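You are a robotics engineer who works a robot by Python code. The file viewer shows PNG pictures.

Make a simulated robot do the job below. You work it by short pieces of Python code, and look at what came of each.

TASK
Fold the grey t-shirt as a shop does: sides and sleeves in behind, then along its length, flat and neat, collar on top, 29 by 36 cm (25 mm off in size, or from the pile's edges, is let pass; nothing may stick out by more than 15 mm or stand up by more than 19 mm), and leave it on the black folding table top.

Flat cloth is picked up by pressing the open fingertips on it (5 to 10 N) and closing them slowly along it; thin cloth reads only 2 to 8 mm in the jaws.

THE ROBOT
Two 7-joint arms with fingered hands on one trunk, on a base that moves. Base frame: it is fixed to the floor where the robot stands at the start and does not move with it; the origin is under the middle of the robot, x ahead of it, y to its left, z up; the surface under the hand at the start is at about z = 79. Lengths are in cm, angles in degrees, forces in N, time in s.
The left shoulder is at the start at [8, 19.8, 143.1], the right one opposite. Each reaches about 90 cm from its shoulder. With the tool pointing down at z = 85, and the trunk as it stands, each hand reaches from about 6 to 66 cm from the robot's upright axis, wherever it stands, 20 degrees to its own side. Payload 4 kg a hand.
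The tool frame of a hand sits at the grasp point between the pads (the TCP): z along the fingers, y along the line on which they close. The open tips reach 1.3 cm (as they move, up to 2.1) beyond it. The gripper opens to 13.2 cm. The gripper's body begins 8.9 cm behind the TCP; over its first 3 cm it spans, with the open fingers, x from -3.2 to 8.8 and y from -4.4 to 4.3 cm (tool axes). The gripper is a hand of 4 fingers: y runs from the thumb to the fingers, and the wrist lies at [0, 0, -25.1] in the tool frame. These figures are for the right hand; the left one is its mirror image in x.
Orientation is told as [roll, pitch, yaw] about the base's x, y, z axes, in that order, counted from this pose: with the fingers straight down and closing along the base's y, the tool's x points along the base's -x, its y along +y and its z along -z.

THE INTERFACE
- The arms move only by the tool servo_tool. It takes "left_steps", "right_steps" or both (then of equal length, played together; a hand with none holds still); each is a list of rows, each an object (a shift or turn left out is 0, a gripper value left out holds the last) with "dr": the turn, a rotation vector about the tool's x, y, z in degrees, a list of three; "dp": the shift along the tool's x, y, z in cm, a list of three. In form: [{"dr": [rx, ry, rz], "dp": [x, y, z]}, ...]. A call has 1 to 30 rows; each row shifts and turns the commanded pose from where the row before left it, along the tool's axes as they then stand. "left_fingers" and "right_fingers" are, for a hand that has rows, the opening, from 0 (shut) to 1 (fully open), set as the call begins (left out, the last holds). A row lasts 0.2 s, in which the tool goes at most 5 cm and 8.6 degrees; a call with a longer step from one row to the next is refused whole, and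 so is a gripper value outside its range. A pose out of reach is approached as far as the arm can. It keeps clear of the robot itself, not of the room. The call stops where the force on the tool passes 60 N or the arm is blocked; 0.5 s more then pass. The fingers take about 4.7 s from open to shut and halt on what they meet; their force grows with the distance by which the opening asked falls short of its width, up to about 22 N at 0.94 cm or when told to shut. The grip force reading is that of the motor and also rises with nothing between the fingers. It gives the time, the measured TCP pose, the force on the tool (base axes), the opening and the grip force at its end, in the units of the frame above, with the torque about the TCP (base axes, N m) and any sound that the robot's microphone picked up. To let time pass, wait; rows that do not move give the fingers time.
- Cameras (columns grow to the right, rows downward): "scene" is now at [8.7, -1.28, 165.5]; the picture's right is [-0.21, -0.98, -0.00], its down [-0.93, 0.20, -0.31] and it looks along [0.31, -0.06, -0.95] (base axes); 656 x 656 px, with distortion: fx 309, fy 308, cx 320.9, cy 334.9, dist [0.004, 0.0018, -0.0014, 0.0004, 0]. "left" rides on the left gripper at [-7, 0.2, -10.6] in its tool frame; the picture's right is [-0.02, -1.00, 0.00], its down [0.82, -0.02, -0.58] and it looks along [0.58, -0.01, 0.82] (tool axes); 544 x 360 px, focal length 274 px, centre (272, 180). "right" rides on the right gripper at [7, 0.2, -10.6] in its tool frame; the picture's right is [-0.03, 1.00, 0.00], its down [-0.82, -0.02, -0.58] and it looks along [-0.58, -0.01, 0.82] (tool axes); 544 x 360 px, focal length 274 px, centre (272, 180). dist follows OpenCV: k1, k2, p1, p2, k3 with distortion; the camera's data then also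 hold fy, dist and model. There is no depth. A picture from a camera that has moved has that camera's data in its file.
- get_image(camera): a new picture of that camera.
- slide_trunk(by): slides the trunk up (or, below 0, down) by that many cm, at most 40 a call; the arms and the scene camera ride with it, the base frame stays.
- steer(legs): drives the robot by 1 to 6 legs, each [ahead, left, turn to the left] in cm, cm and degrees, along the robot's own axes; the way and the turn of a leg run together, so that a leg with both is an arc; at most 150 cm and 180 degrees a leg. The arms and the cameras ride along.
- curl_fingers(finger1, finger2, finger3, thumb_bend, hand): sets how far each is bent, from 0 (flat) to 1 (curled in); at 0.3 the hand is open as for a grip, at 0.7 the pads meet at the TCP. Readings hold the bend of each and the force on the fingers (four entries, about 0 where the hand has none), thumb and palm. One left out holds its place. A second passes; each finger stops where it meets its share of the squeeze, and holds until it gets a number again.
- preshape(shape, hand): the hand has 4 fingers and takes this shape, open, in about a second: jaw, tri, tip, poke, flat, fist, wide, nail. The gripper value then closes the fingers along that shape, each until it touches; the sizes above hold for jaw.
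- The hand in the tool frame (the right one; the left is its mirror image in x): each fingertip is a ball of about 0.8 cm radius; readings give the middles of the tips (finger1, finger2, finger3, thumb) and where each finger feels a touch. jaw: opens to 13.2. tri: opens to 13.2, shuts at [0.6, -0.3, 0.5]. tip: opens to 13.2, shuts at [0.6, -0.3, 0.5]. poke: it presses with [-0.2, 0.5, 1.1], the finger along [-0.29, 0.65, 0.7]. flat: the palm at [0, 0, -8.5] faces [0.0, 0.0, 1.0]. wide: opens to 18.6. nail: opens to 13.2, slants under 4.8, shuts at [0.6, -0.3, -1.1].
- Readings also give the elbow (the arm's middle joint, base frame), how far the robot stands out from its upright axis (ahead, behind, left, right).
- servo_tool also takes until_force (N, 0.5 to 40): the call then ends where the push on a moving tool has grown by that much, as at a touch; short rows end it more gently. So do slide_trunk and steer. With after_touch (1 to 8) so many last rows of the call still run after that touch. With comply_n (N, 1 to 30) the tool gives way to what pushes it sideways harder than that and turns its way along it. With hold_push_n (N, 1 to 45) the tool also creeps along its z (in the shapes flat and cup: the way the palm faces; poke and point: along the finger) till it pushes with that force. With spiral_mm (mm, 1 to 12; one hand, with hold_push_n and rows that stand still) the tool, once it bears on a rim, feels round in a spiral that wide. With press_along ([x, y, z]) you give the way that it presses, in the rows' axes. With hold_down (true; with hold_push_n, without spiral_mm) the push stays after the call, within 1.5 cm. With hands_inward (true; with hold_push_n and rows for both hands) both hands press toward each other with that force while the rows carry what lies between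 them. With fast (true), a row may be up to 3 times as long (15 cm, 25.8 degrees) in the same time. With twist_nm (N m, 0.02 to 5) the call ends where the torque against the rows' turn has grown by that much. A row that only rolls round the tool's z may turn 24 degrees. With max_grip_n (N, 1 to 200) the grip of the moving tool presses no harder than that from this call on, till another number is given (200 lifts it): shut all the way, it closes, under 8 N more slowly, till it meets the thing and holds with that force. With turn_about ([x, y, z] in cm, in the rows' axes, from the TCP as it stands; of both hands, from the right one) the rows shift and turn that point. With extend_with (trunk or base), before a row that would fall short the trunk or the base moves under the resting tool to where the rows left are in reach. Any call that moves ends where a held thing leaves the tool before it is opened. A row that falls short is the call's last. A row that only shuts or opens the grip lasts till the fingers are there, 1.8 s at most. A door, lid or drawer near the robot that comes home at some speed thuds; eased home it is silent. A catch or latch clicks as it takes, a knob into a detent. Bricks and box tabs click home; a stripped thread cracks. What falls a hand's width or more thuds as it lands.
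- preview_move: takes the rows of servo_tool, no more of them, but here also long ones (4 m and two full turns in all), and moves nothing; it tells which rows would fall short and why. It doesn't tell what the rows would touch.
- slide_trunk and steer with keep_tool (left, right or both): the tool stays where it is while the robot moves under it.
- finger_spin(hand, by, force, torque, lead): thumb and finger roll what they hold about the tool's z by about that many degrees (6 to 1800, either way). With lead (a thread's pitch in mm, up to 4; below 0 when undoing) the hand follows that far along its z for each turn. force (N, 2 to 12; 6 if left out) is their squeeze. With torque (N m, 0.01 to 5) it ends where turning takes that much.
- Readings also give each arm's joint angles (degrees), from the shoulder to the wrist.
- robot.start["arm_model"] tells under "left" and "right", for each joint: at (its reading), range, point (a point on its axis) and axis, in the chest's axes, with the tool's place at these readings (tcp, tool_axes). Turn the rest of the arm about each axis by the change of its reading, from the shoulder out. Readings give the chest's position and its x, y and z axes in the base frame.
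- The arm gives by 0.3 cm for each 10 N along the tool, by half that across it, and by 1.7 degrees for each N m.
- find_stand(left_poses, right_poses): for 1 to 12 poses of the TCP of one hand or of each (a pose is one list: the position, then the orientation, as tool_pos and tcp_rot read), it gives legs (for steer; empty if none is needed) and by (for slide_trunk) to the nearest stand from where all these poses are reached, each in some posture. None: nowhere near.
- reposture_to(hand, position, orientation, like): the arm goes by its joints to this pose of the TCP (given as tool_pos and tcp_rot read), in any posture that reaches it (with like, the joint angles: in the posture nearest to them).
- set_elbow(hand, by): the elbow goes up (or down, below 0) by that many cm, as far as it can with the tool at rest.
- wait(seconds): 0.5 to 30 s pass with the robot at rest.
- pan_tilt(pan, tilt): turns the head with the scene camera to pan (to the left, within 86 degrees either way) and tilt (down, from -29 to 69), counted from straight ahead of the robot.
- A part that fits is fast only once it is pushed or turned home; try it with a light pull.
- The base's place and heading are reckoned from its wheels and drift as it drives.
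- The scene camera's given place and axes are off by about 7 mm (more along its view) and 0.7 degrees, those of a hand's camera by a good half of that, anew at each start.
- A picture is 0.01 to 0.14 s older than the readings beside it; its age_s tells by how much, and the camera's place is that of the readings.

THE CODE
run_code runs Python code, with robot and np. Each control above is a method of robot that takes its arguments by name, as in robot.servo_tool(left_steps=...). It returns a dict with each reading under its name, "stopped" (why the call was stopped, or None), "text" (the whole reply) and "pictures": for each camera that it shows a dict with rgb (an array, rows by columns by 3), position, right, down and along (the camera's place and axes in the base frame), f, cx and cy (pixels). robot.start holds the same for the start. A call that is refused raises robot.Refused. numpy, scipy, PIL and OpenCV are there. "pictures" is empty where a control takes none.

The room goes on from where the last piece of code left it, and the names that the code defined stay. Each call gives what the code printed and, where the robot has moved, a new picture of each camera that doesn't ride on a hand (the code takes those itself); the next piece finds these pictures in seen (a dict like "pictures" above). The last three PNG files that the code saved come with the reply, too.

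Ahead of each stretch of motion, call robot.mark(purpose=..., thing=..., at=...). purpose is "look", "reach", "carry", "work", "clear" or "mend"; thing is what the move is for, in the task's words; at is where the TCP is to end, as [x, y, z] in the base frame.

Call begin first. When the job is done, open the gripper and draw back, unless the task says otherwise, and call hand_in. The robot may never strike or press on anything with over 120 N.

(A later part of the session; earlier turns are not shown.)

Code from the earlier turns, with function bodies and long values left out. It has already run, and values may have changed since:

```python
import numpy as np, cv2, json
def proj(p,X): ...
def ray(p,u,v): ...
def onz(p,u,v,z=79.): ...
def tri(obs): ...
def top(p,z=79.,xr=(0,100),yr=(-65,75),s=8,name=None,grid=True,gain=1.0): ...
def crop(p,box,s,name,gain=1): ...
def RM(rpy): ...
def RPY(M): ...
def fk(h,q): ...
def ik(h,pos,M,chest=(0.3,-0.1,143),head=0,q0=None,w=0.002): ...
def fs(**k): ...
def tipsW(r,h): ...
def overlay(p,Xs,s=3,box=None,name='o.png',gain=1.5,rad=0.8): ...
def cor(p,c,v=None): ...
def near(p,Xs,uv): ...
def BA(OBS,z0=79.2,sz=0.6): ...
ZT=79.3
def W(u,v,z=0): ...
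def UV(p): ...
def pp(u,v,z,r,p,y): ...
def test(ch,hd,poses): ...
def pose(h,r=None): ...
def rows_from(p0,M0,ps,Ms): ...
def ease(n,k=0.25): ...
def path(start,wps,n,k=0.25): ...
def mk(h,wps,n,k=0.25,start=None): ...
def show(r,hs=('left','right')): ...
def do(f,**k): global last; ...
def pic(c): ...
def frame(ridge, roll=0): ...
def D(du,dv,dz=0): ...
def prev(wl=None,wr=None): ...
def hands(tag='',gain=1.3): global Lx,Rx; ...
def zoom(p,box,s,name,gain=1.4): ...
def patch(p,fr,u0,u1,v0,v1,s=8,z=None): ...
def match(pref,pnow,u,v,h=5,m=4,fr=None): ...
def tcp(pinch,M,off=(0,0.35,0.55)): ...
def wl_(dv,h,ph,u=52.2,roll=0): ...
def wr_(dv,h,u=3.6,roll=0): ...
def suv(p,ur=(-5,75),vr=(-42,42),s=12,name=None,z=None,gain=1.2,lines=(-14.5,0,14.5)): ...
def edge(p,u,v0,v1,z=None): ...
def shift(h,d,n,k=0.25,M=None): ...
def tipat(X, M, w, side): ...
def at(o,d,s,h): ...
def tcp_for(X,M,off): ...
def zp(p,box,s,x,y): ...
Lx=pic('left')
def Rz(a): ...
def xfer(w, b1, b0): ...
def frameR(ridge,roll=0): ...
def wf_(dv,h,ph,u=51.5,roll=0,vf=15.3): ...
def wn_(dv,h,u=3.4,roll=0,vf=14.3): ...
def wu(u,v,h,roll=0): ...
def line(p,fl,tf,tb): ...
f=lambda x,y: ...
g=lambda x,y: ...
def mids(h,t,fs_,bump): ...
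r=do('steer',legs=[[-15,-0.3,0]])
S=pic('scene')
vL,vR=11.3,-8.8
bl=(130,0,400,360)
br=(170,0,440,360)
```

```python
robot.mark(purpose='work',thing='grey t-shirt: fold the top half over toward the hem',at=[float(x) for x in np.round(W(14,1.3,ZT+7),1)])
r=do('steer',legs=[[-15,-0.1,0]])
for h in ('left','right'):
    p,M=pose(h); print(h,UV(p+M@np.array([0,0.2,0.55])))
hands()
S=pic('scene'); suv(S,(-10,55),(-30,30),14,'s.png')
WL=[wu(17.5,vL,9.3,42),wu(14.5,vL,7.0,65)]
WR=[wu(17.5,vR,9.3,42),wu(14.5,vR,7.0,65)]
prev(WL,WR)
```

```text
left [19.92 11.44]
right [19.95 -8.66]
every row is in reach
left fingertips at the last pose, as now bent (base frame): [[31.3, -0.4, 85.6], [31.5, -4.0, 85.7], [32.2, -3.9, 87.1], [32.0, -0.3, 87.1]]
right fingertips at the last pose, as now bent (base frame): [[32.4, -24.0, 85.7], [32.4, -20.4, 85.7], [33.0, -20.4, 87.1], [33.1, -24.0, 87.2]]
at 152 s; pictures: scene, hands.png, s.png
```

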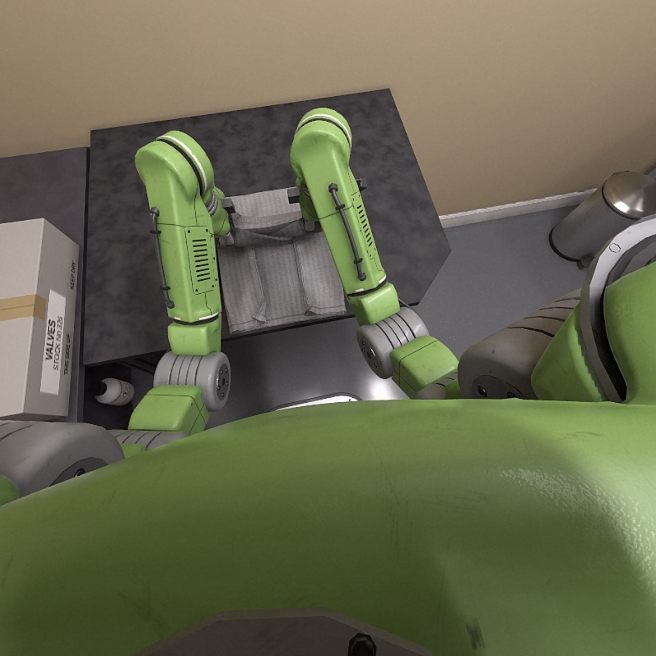

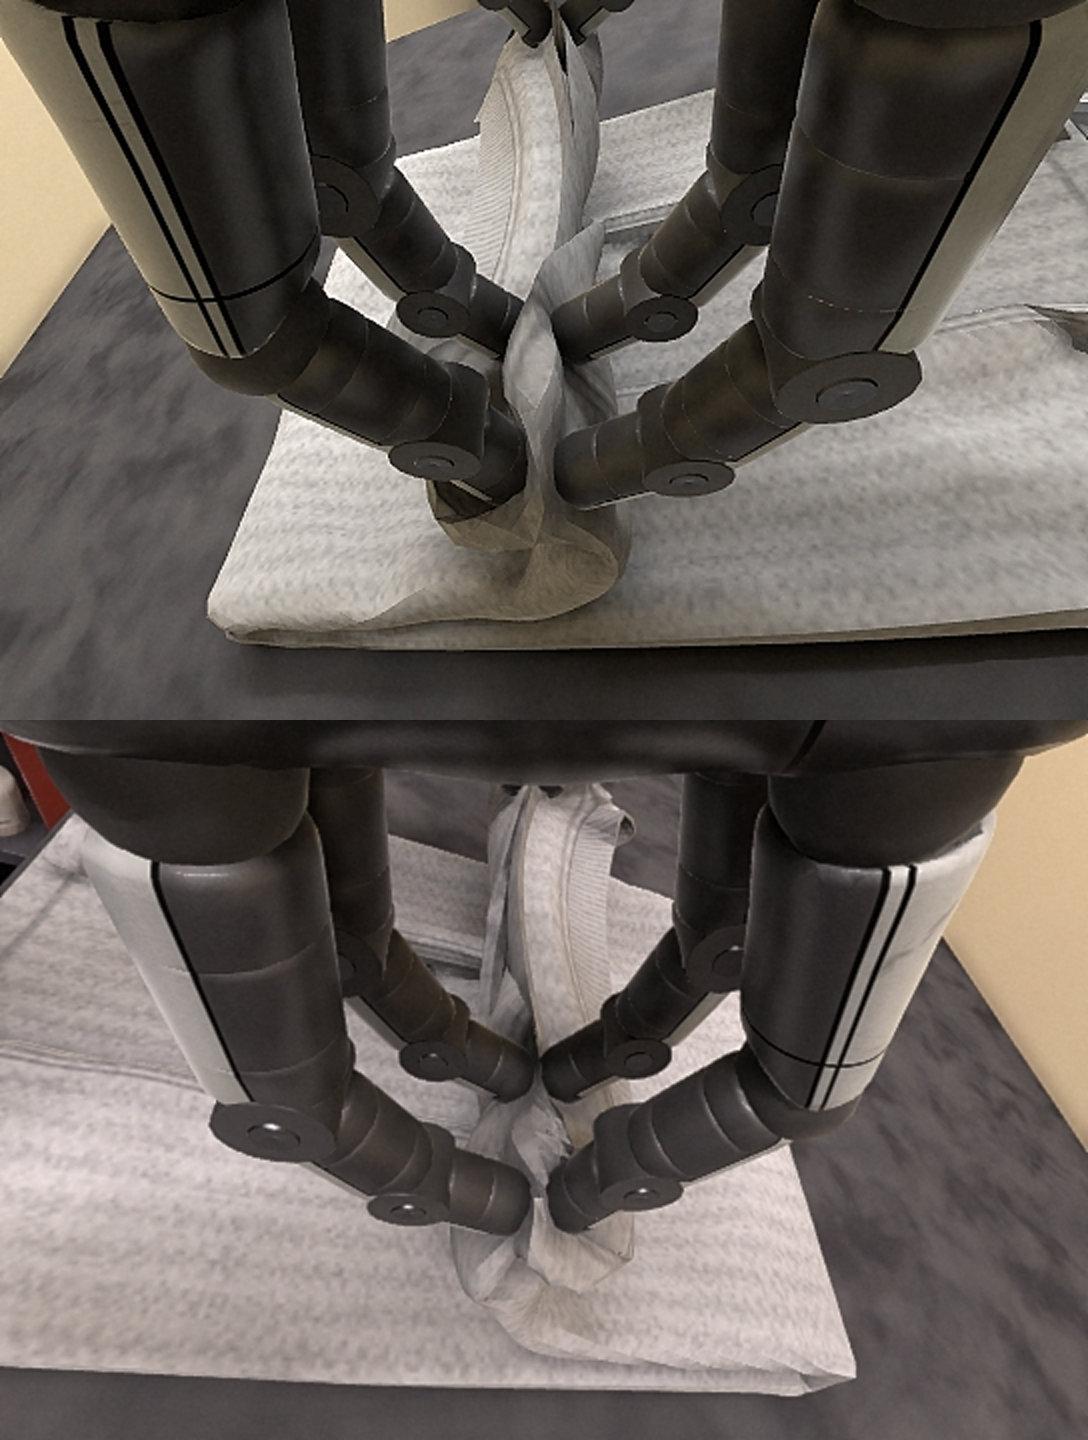

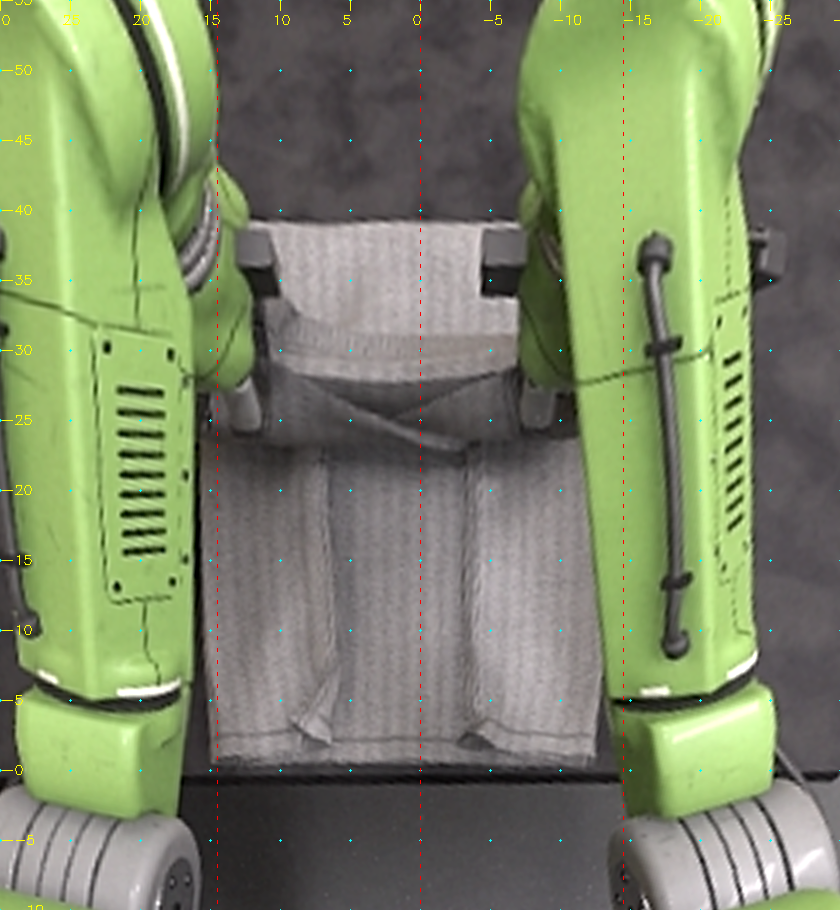

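```python
def hp(p,x,y):  # pixel in hands.png (one half) -> camera pixel
    y=y%720; return (p,543-((x+.5)/2-.5),359-((y+.5)/2-.5))
print('fold L',UV(onz(*hp(Lx,208,605),80.2)),'R',UV(onz(*hp(Rx,856,1372),80.0)))
r=do('servo_tool',left_steps=mk('left',WL,10),right_steps=mk('right',WR,10))
show(r,('left','right'))
hands()
S=pic('scene'); suv(S,(-10,55),(-30,30),14,'s.png')
```

```text
fold L [38.52 13.45] R [ 38.06 -12.28]
t 155.2 stopped None base [-16.34, -15.32, 3.4] chest [-16.29, -15.37, 124.48]
  left [31.22, -2.14, 86.73] [-65.0, -0.1, 92.2] F [-0.7, -0.5, 1.4] w 0.0 g 21.7 ff [0.0, 0.0, 0.0, 0.0, 0.1, 0.0] q [-27.1, -27.0, 4.4, 128.2, 132.7, 55.7, 19.8]
  right [32.23, -22.25, 86.68] [-65.0, 0.1, 92.8] F [2.5, -0.4, 1.0] w 0.0 g 22.2 ff [0.0, 0.0, 0.0, 0.1, 0.0, 0.0] q [-30.7, -29.7, 11.0, 123.8, -22.0, -58.8, -123.7]
at 158 s; pictures: scene, hands.png, s.png
```

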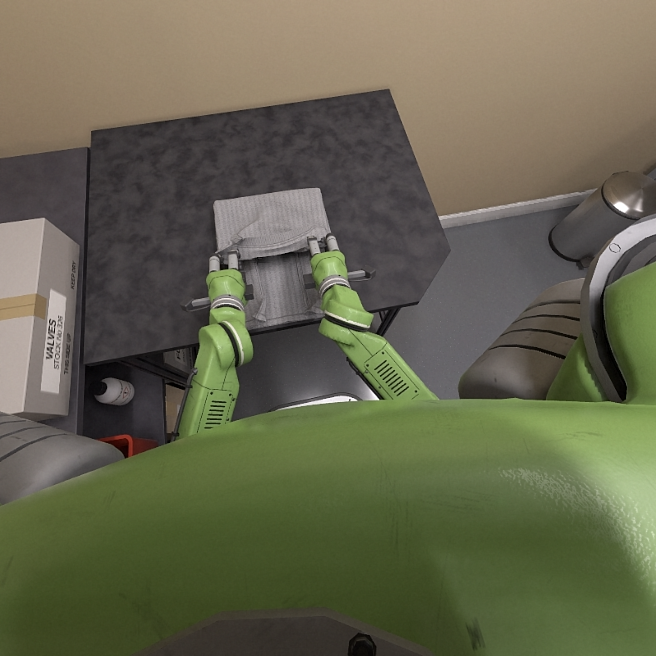

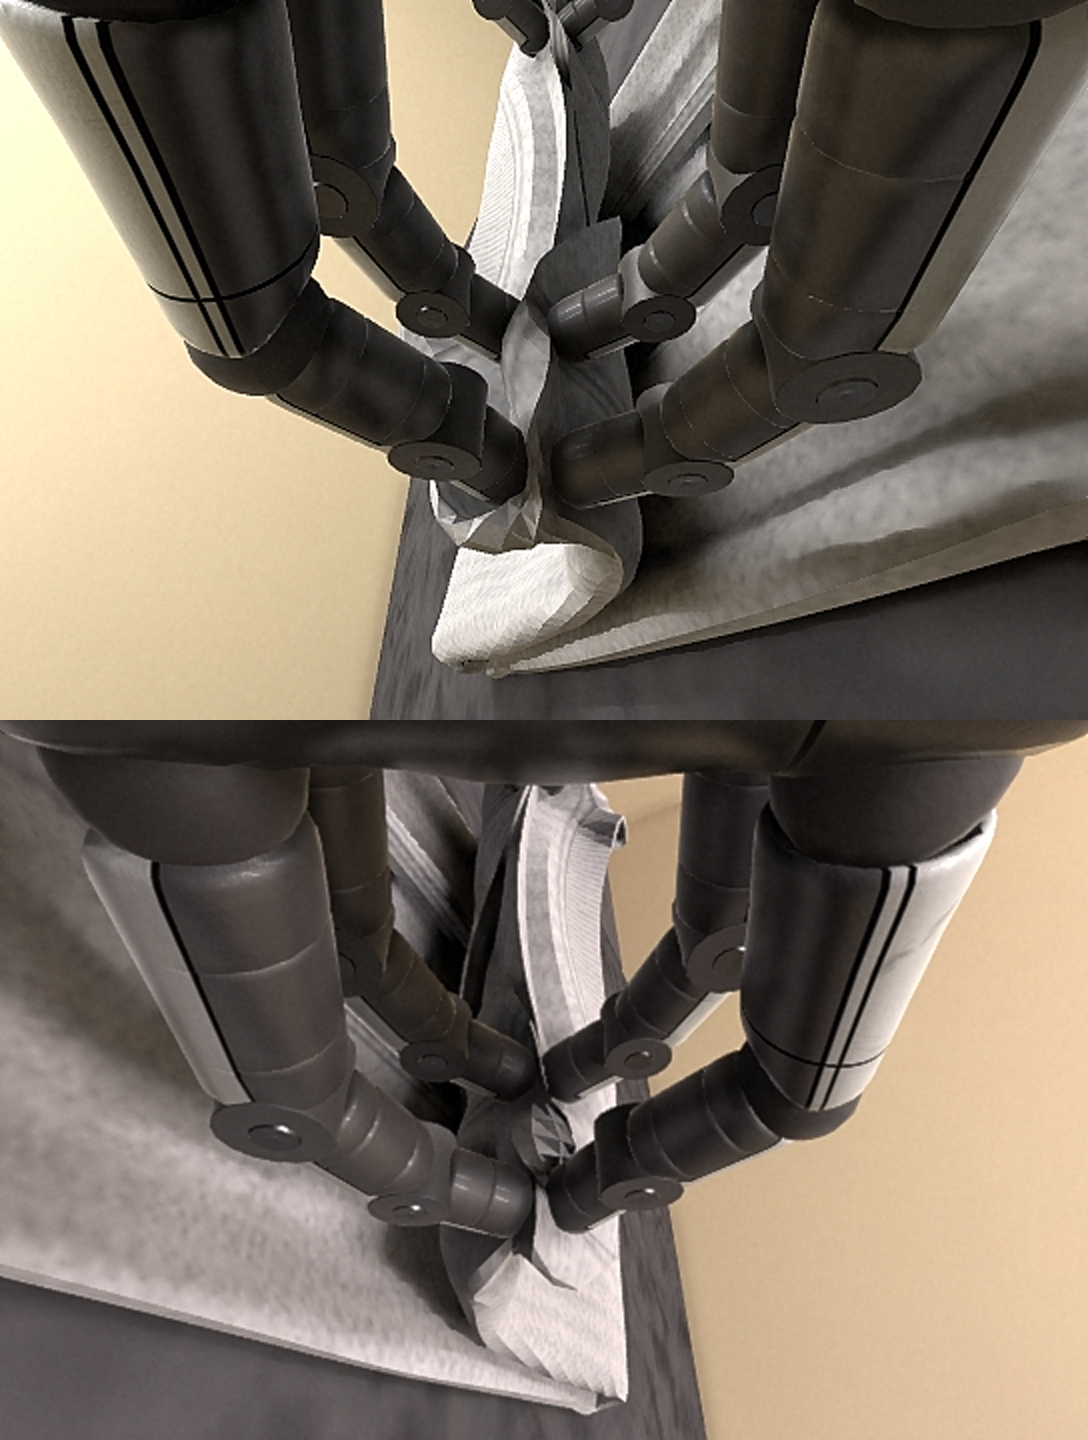

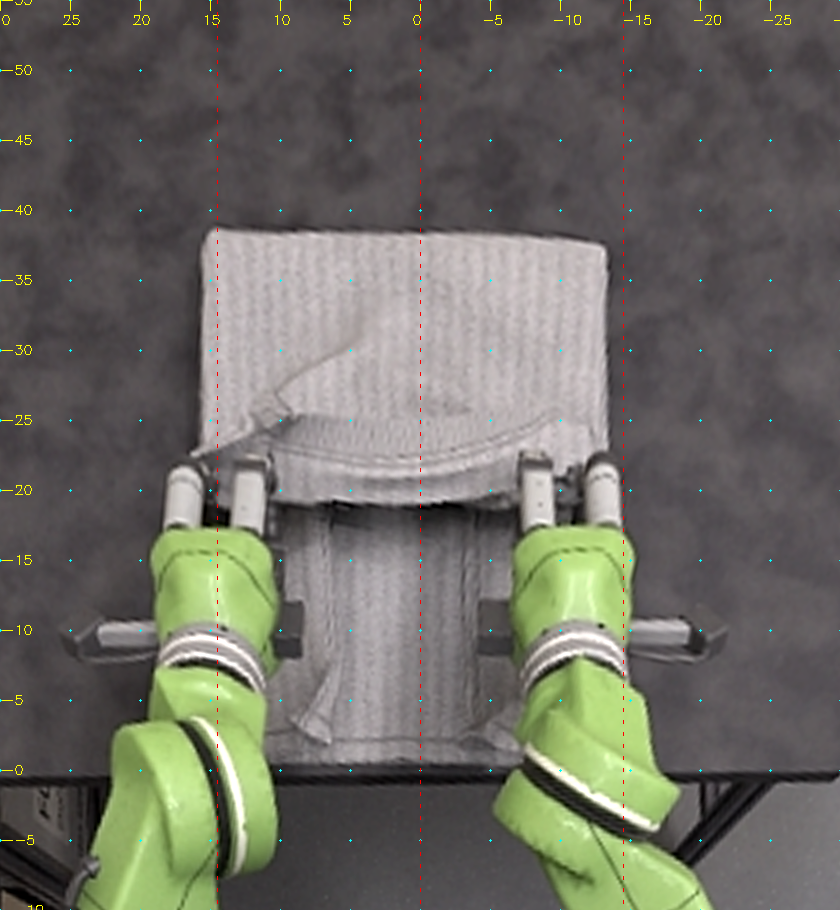

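```python
def sp(p,u,v,z=None):
    q=proj(p,W(u,v,z or ZT)); return (p,q[0],q[1])
def uvh(X): return np.r_[UV(X),X[2]-ZT].round(2)
X,e=tri([sp(S,26.2,10.8),hp(Rx,622,822)]); print('left collar tip',uvh(X),e)
X,e=tri([sp(S,25.8,-10),hp(Lx,487,125)]); print('right collar tip',uvh(X),e)
# back collar edge in the middle: march along the scene ray and show where it falls in the hand cameras
for h in (5,6,7,8,9):
    X=onz(*sp(S,24.7,1.5),ZT+h); a=proj(Lx,X); b=proj(Rx,X)
    print(h,uvh(X),((543-a[0])*2).round(),((359-a[1])*2).round(),((543-b[0])*2).round(),((359-b[1])*2+720).round())
print('fold',[uvh(onz(*sp(S,u,v),ZT+1.0)) for u,v in ((38.6,14.5),(38.3,0),(37.5,-13))])
print('fold L',UV(onz(*hp(Lx,433,650),80.5)),'R',UV(onz(*hp(Rx,627,1398),80.0)))
suv(S,(-5,45),(-22,24),22,'s.png')
zoom(Lx,(180,0,360,360),4,'zl.png',1.0); zoom(Rx,(200,0,380,360),4,'zr.png',1.0)
```

```text
left collar tip [18.43  8.99 10.12] [array([-0. ,  0.1]), array([-0.1, -0. ])]
right collar tip [20.68 -8.86  7.51] [array([-1.2, -2. ]), array([-4. ,  3.1])]
5 [20.97  1.29  5.  ] 530.0 279.0 550.0 1009.0
6 [20.23  1.25  6.  ] 515.0 260.0 564.0 992.0
7 [19.48  1.21  7.  ] 500.0 239.0 579.0 974.0
8 [18.74  1.17  8.  ] 483.0 216.0 595.0 954.0
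9 [17.99  1.13  9.  ] 464.0 192.0 613.0 932.0
fold [array([37.64, 14.27,  1.  ]), array([37.35, -0.02,  1.  ]), array([ 36.56, -12.82,   1.  ])]
fold L [43.49 12.82] R [ 40.8  -11.93]
at 158 s; pictures: s.png, zl.png, zr.png
```

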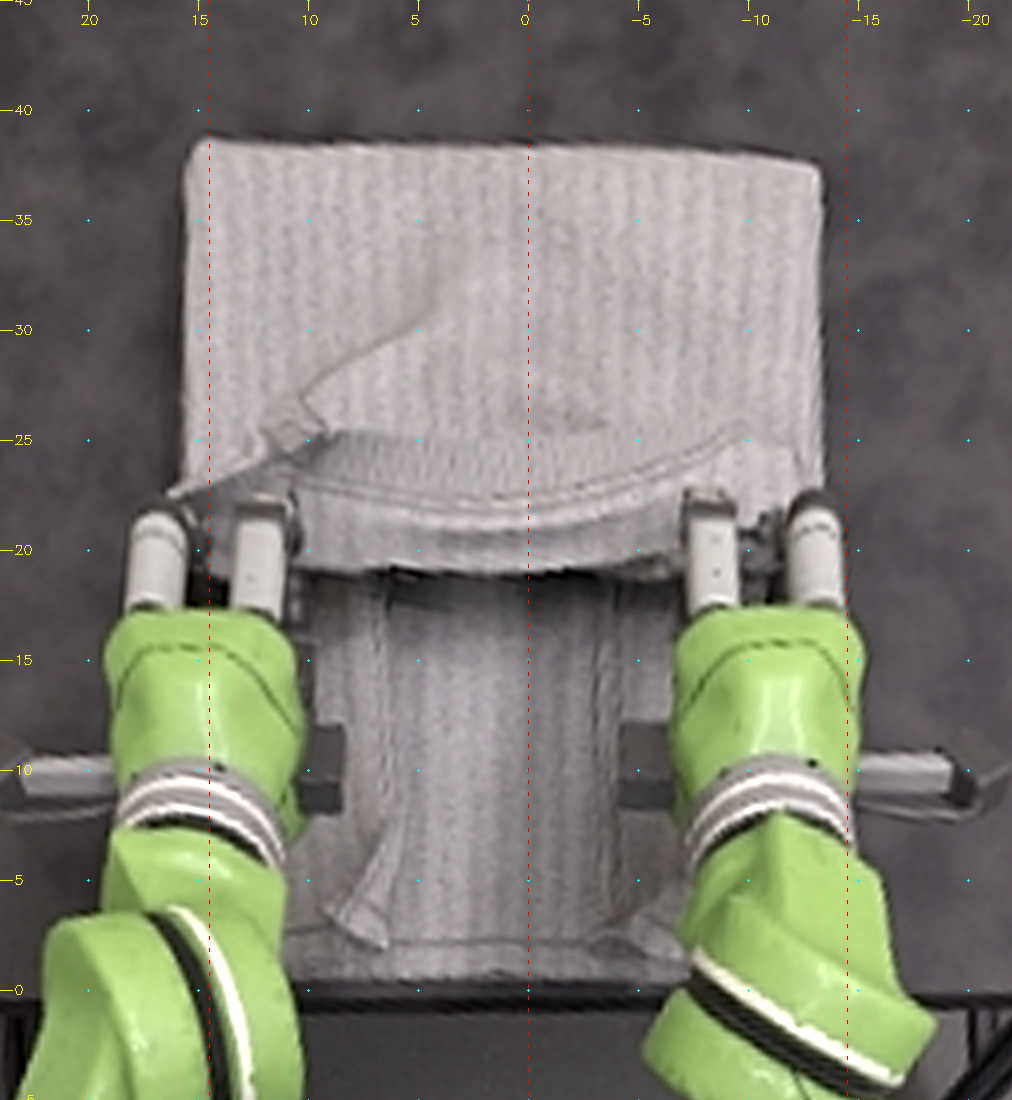

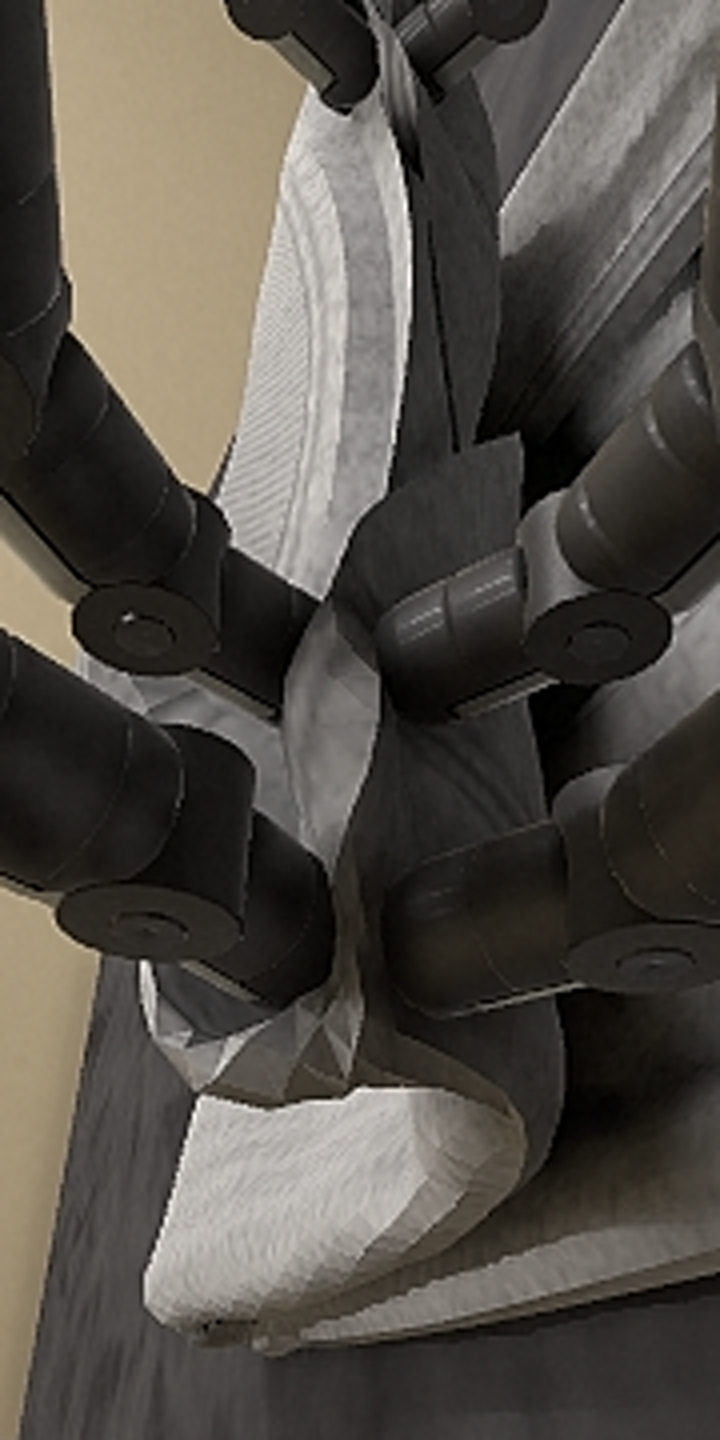

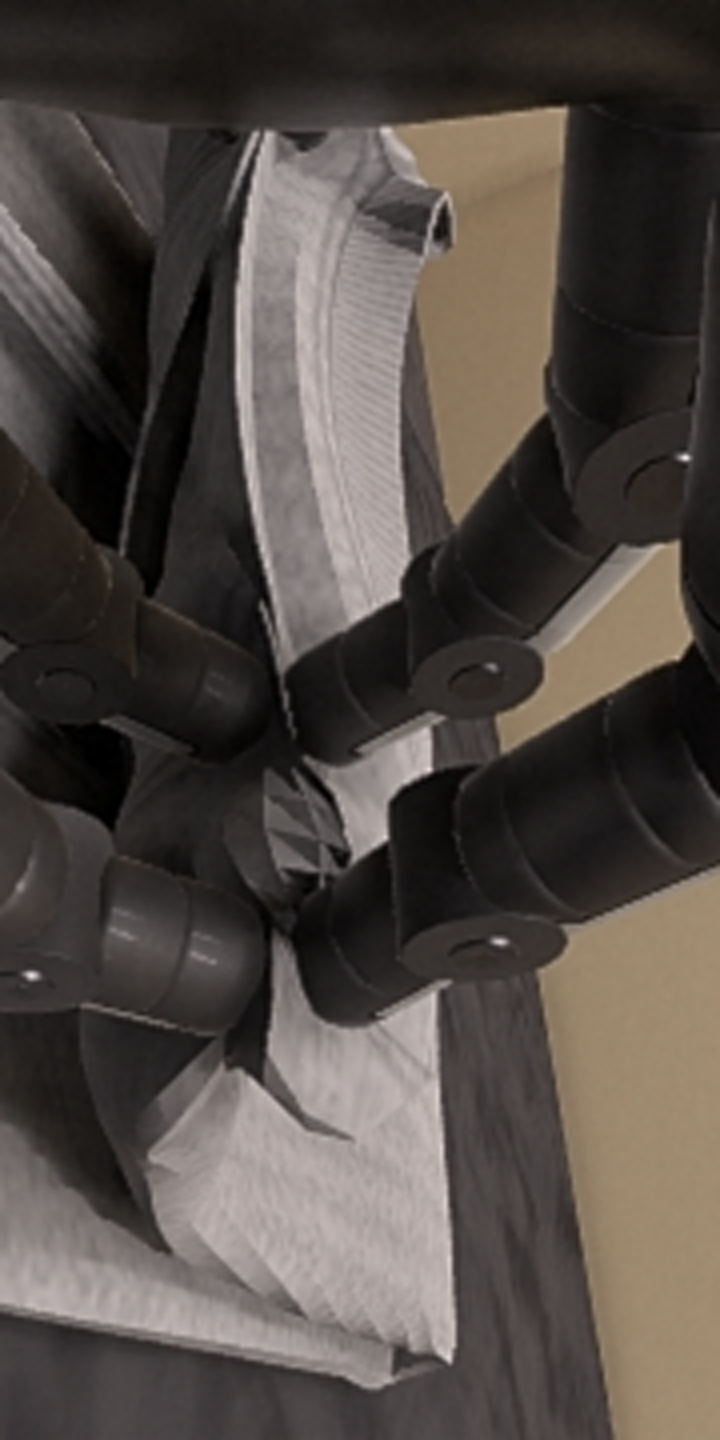

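```python
WL=[wu(12.3,vL,5.0,45),wu(10.4,vL,3.0,22)]
WR=[wu(12.3,vR,5.0,45),wu(10.4,vR,3.0,22)]
prev(WL+[wu(16,10,2.5,0),wu(2,10,2,0)],WR+[wu(16,-8,2.5,0),wu(2,-8,2,0)])
robot.mark(purpose='work',thing='grey t-shirt: lay the shoulders down at the hem',at=[float(x) for x in np.round(W(10.4,1.3,ZT+3.5),1)])
r=do('servo_tool',left_steps=mk('left',WL,9),right_steps=mk('right',WR,9))
show(r,('left','right'))
hands()
S=pic('scene'); suv(S,(-5,45),(-22,24),22,'s.png')
```

```text
every row is in reach
left fingertips at the last pose, as now bent (base frame): [[18.6, -2.3, 81.4], [18.8, -5.9, 81.3], [20.4, -5.8, 81.1], [20.2, -2.2, 81.2]]
right fingertips at the last pose, as now bent (base frame): [[19.4, -23.7, 81.3], [19.3, -20.1, 81.2], [20.9, -20.1, 81.1], [21.0, -23.7, 81.3]]
t 166.2 stopped None base [-16.34, -15.32, 3.4] chest [-16.23, -15.36, 124.49]
  left [27.54, -2.33, 82.8] [-22.0, 0.0, 92.7] F [1.3, -1.6, 2.4] w 0.0 g 21.9 ff [0.0, 0.0, 0.1, 0.1, 0.0, 0.0] q [-18.8, -16.5, 24.6, 115.5, 127.2, 128.3, -30.5]
  right [28.35, -22.39, 82.82] [-22.2, -0.2, 92.2] F [-0.3, 1.0, 0.6] w 0.0 g 22.2 ff [0.0, 0.0, 0.1, 0.1, 0.1, 0.0] q [-21.0, -21.5, 32.8, 110.5, 36.2, -125.8, -116.5]
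at 166 s; pictures: scene, hands.png, s.png
```

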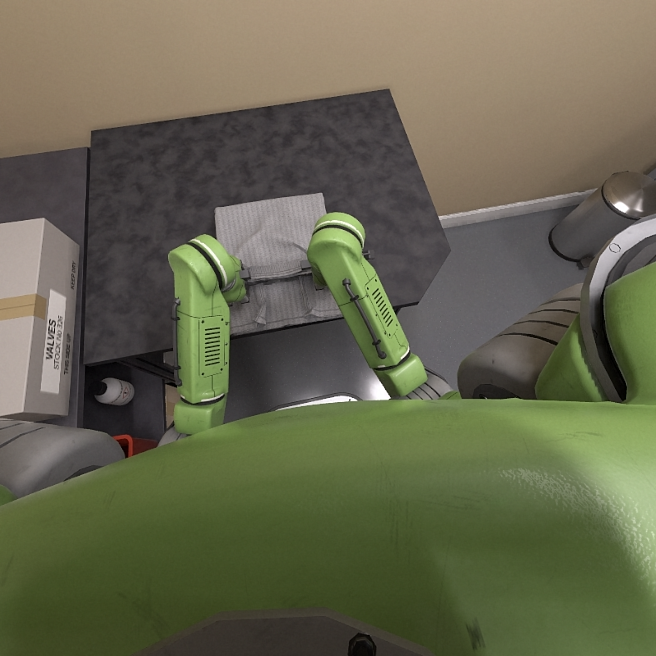

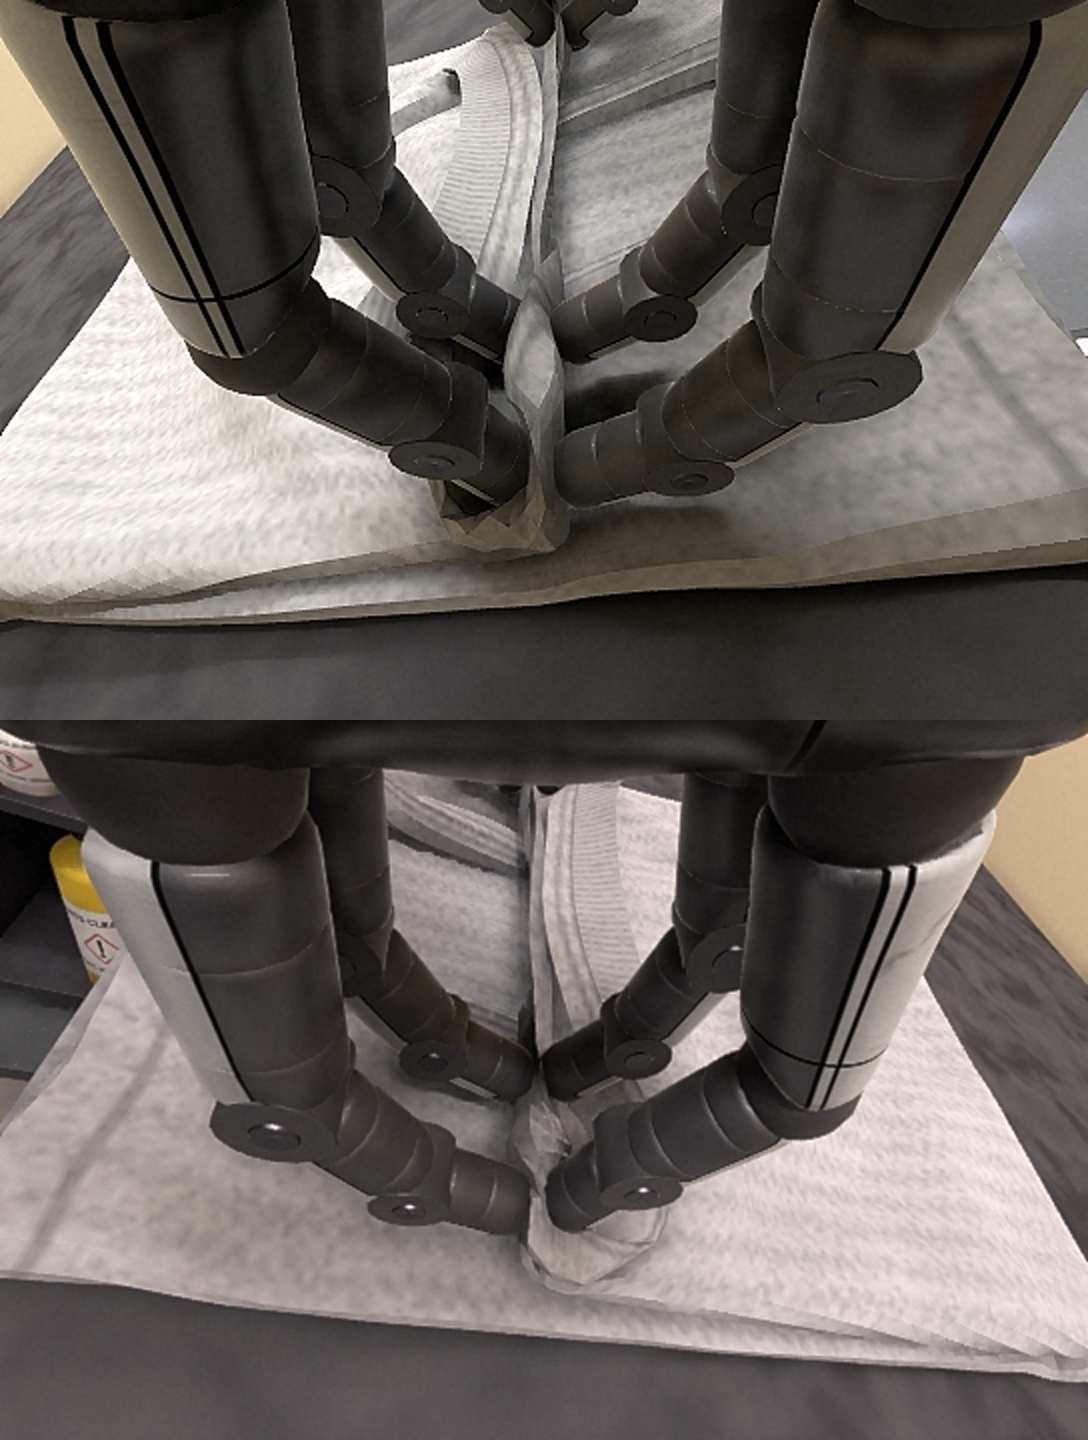

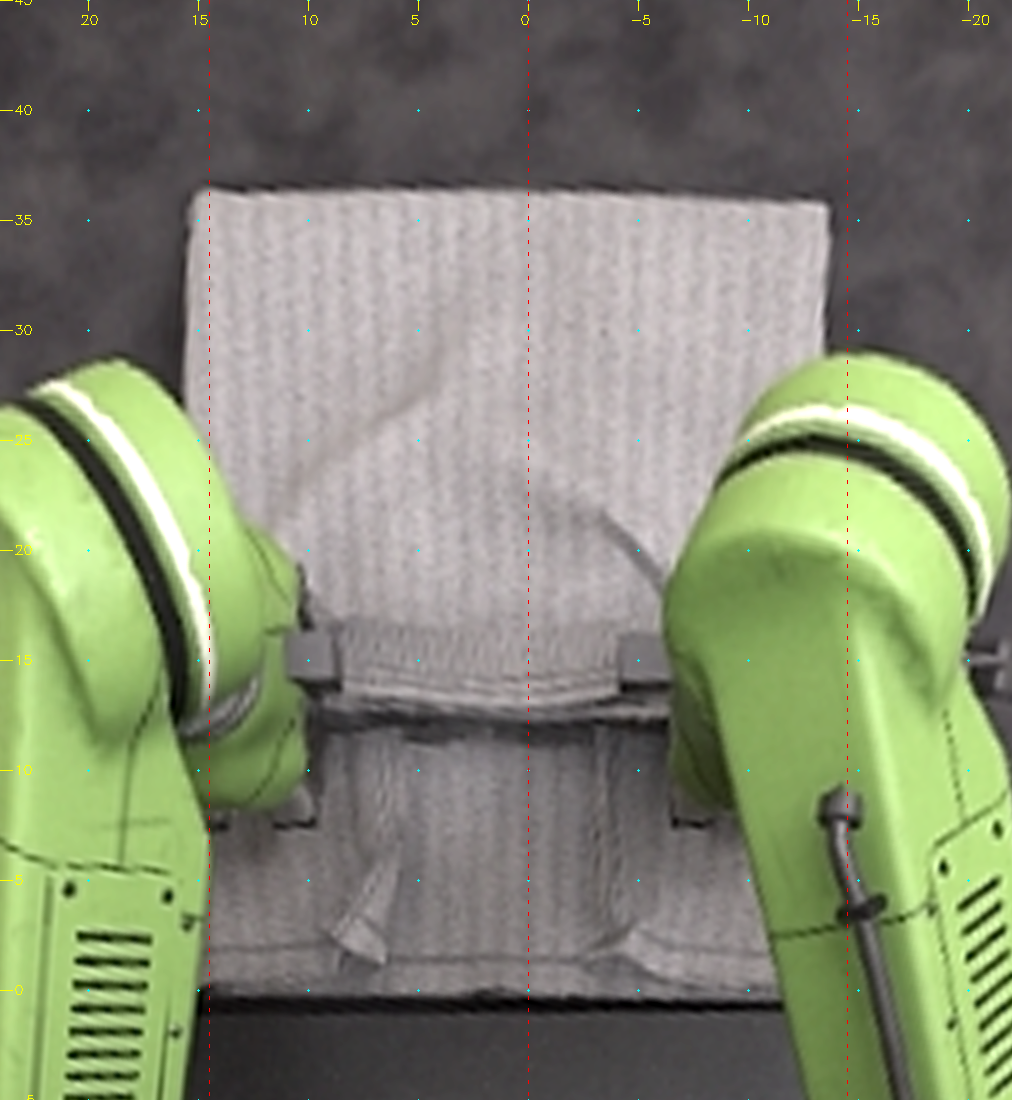

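```python
zoom(Lx,(170,0,330,140),7,'zl.png',1.0); zoom(Rx,(200,20,360,160),7,'zr.png',1.0)
print('hem L',UV(onz(*hp(Lx,1005,235),79.4)),UV(onz(*hp(Lx,1080,330),79.4)))
print('hem R',UV(onz(*hp(Rx,110,975),79.4)),UV(onz(*hp(Rx,5,1135),79.4)))
print('L edge',[UV(onz(*hp(Lx,x,y),79.3)) for x,y in ((20,622),(300,620),(560,600),(800,588),(1080,562))])
print('R edge',[UV(onz(*hp(Rx,x,y),79.3)) for x,y in ((1080,1382),(800,1358),(560,1333),(300,1313),(5,1280))])
```

```text
hem L [-0.42  7.1 ] [-0.6  10.14]
hem R [-0.3 -4.6] [-0.39 -9.48]
L edge [array([31.59, 14.71]), array([18.92, 15.11]), array([11.27, 14.96]), array([ 6.07, 14.98]), array([ 1.39, 14.8 ])]
R edge [array([ 33.22, -13.51]), array([ 19.98, -13.1 ]), array([ 12.27, -12.76]), array([  6.1 , -12.63]), array([  0.83, -12.34])]
at 166 s; pictures: zl.png, zr.png
```

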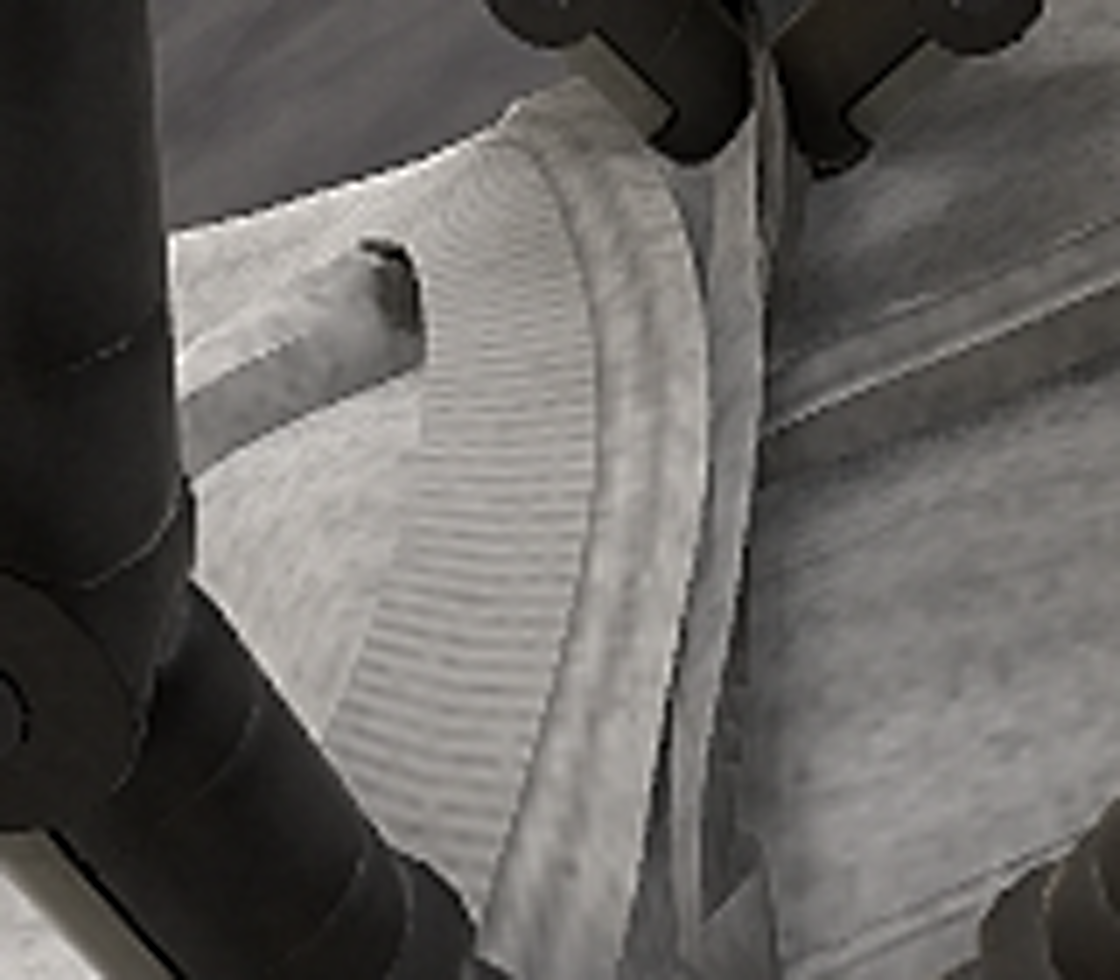

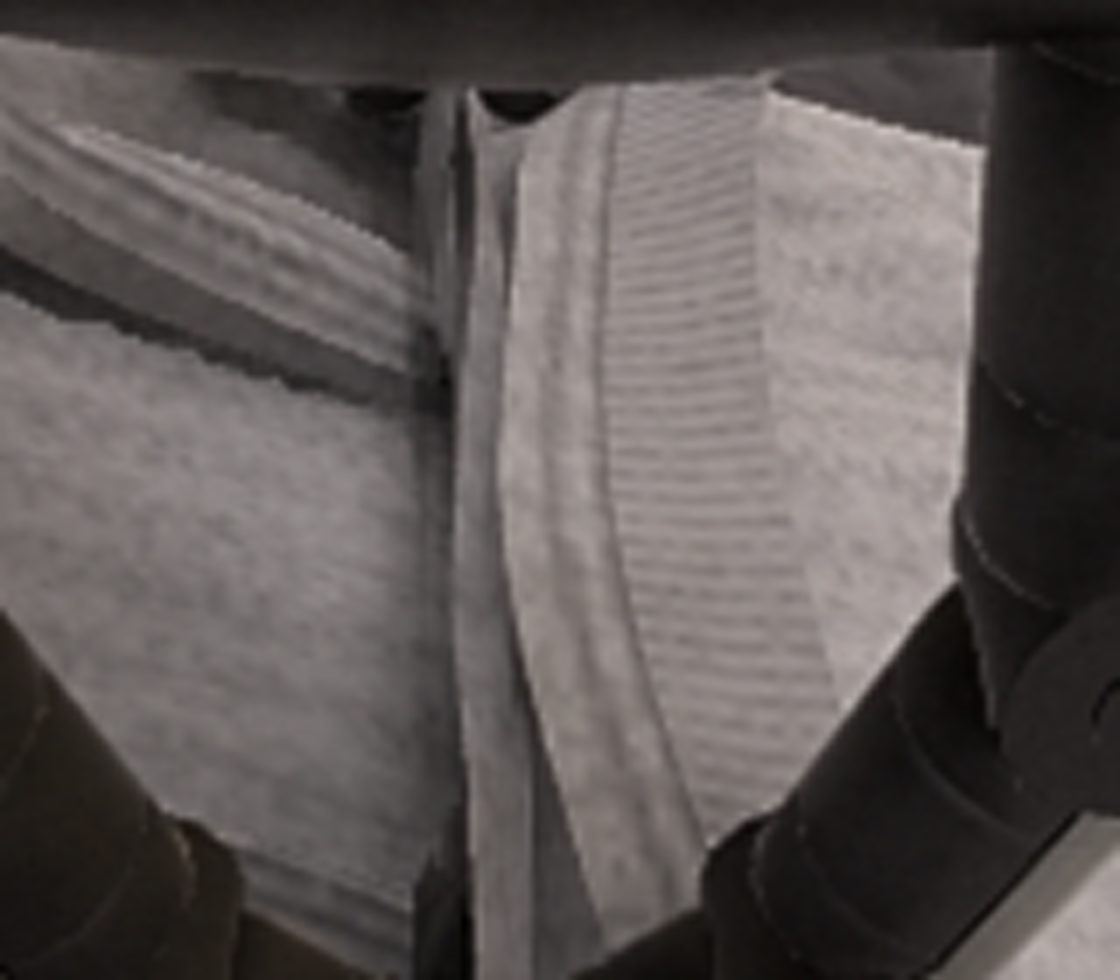

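```python
pts=[(11.7,5.6),(11.5,7.9),(10.5,7.0),(9.5,4.8),(9.0,3.0)]
WL=[wu(u,vL+0.1,h,22) for u,h in pts]; WR=[wu(u+0.1,vR-0.1,h,22) for u,h in pts]
robot.mark(purpose='work',thing='grey t-shirt: bring the collar end level with the hem',at=[float(x) for x in np.round(W(9,1.3,ZT+3.5),1)])
r=do('servo_tool',left_steps=mk('left',WL,12),right_steps=mk('right',WR,12))
show(r,('left','right'))
hands()
S=pic('scene'); suv(S,(-5,45),(-22,24),22,'s.png')
```

```text
t 169.0 stopped None base [-16.34, -15.32, 3.4] chest [-16.24, -15.36, 124.44]
  left [26.11, -2.3, 82.97] [-22.0, 0.0, 92.7] F [0.8, -1.1, 2.3] w 0.0 g 22.2 ff [0.0, 0.0, 0.0, 0.1, 0.0, 0.1] q [-19.6, -18.9, 24.9, 118.0, 126.4, 129.2, -30.5]
  right [27.11, -22.56, 82.89] [-21.6, 0.2, 92.3] F [-0.2, 1.7, 2.5] w 0.0 g 22.1 ff [0.1, 0.0, 0.0, 0.0, 0.1, 0.1] q [-21.9, -22.3, 31.8, 113.1, 37.3, -128.3, -114.6]
at 171 s; pictures: scene, hands.png, s.png
```

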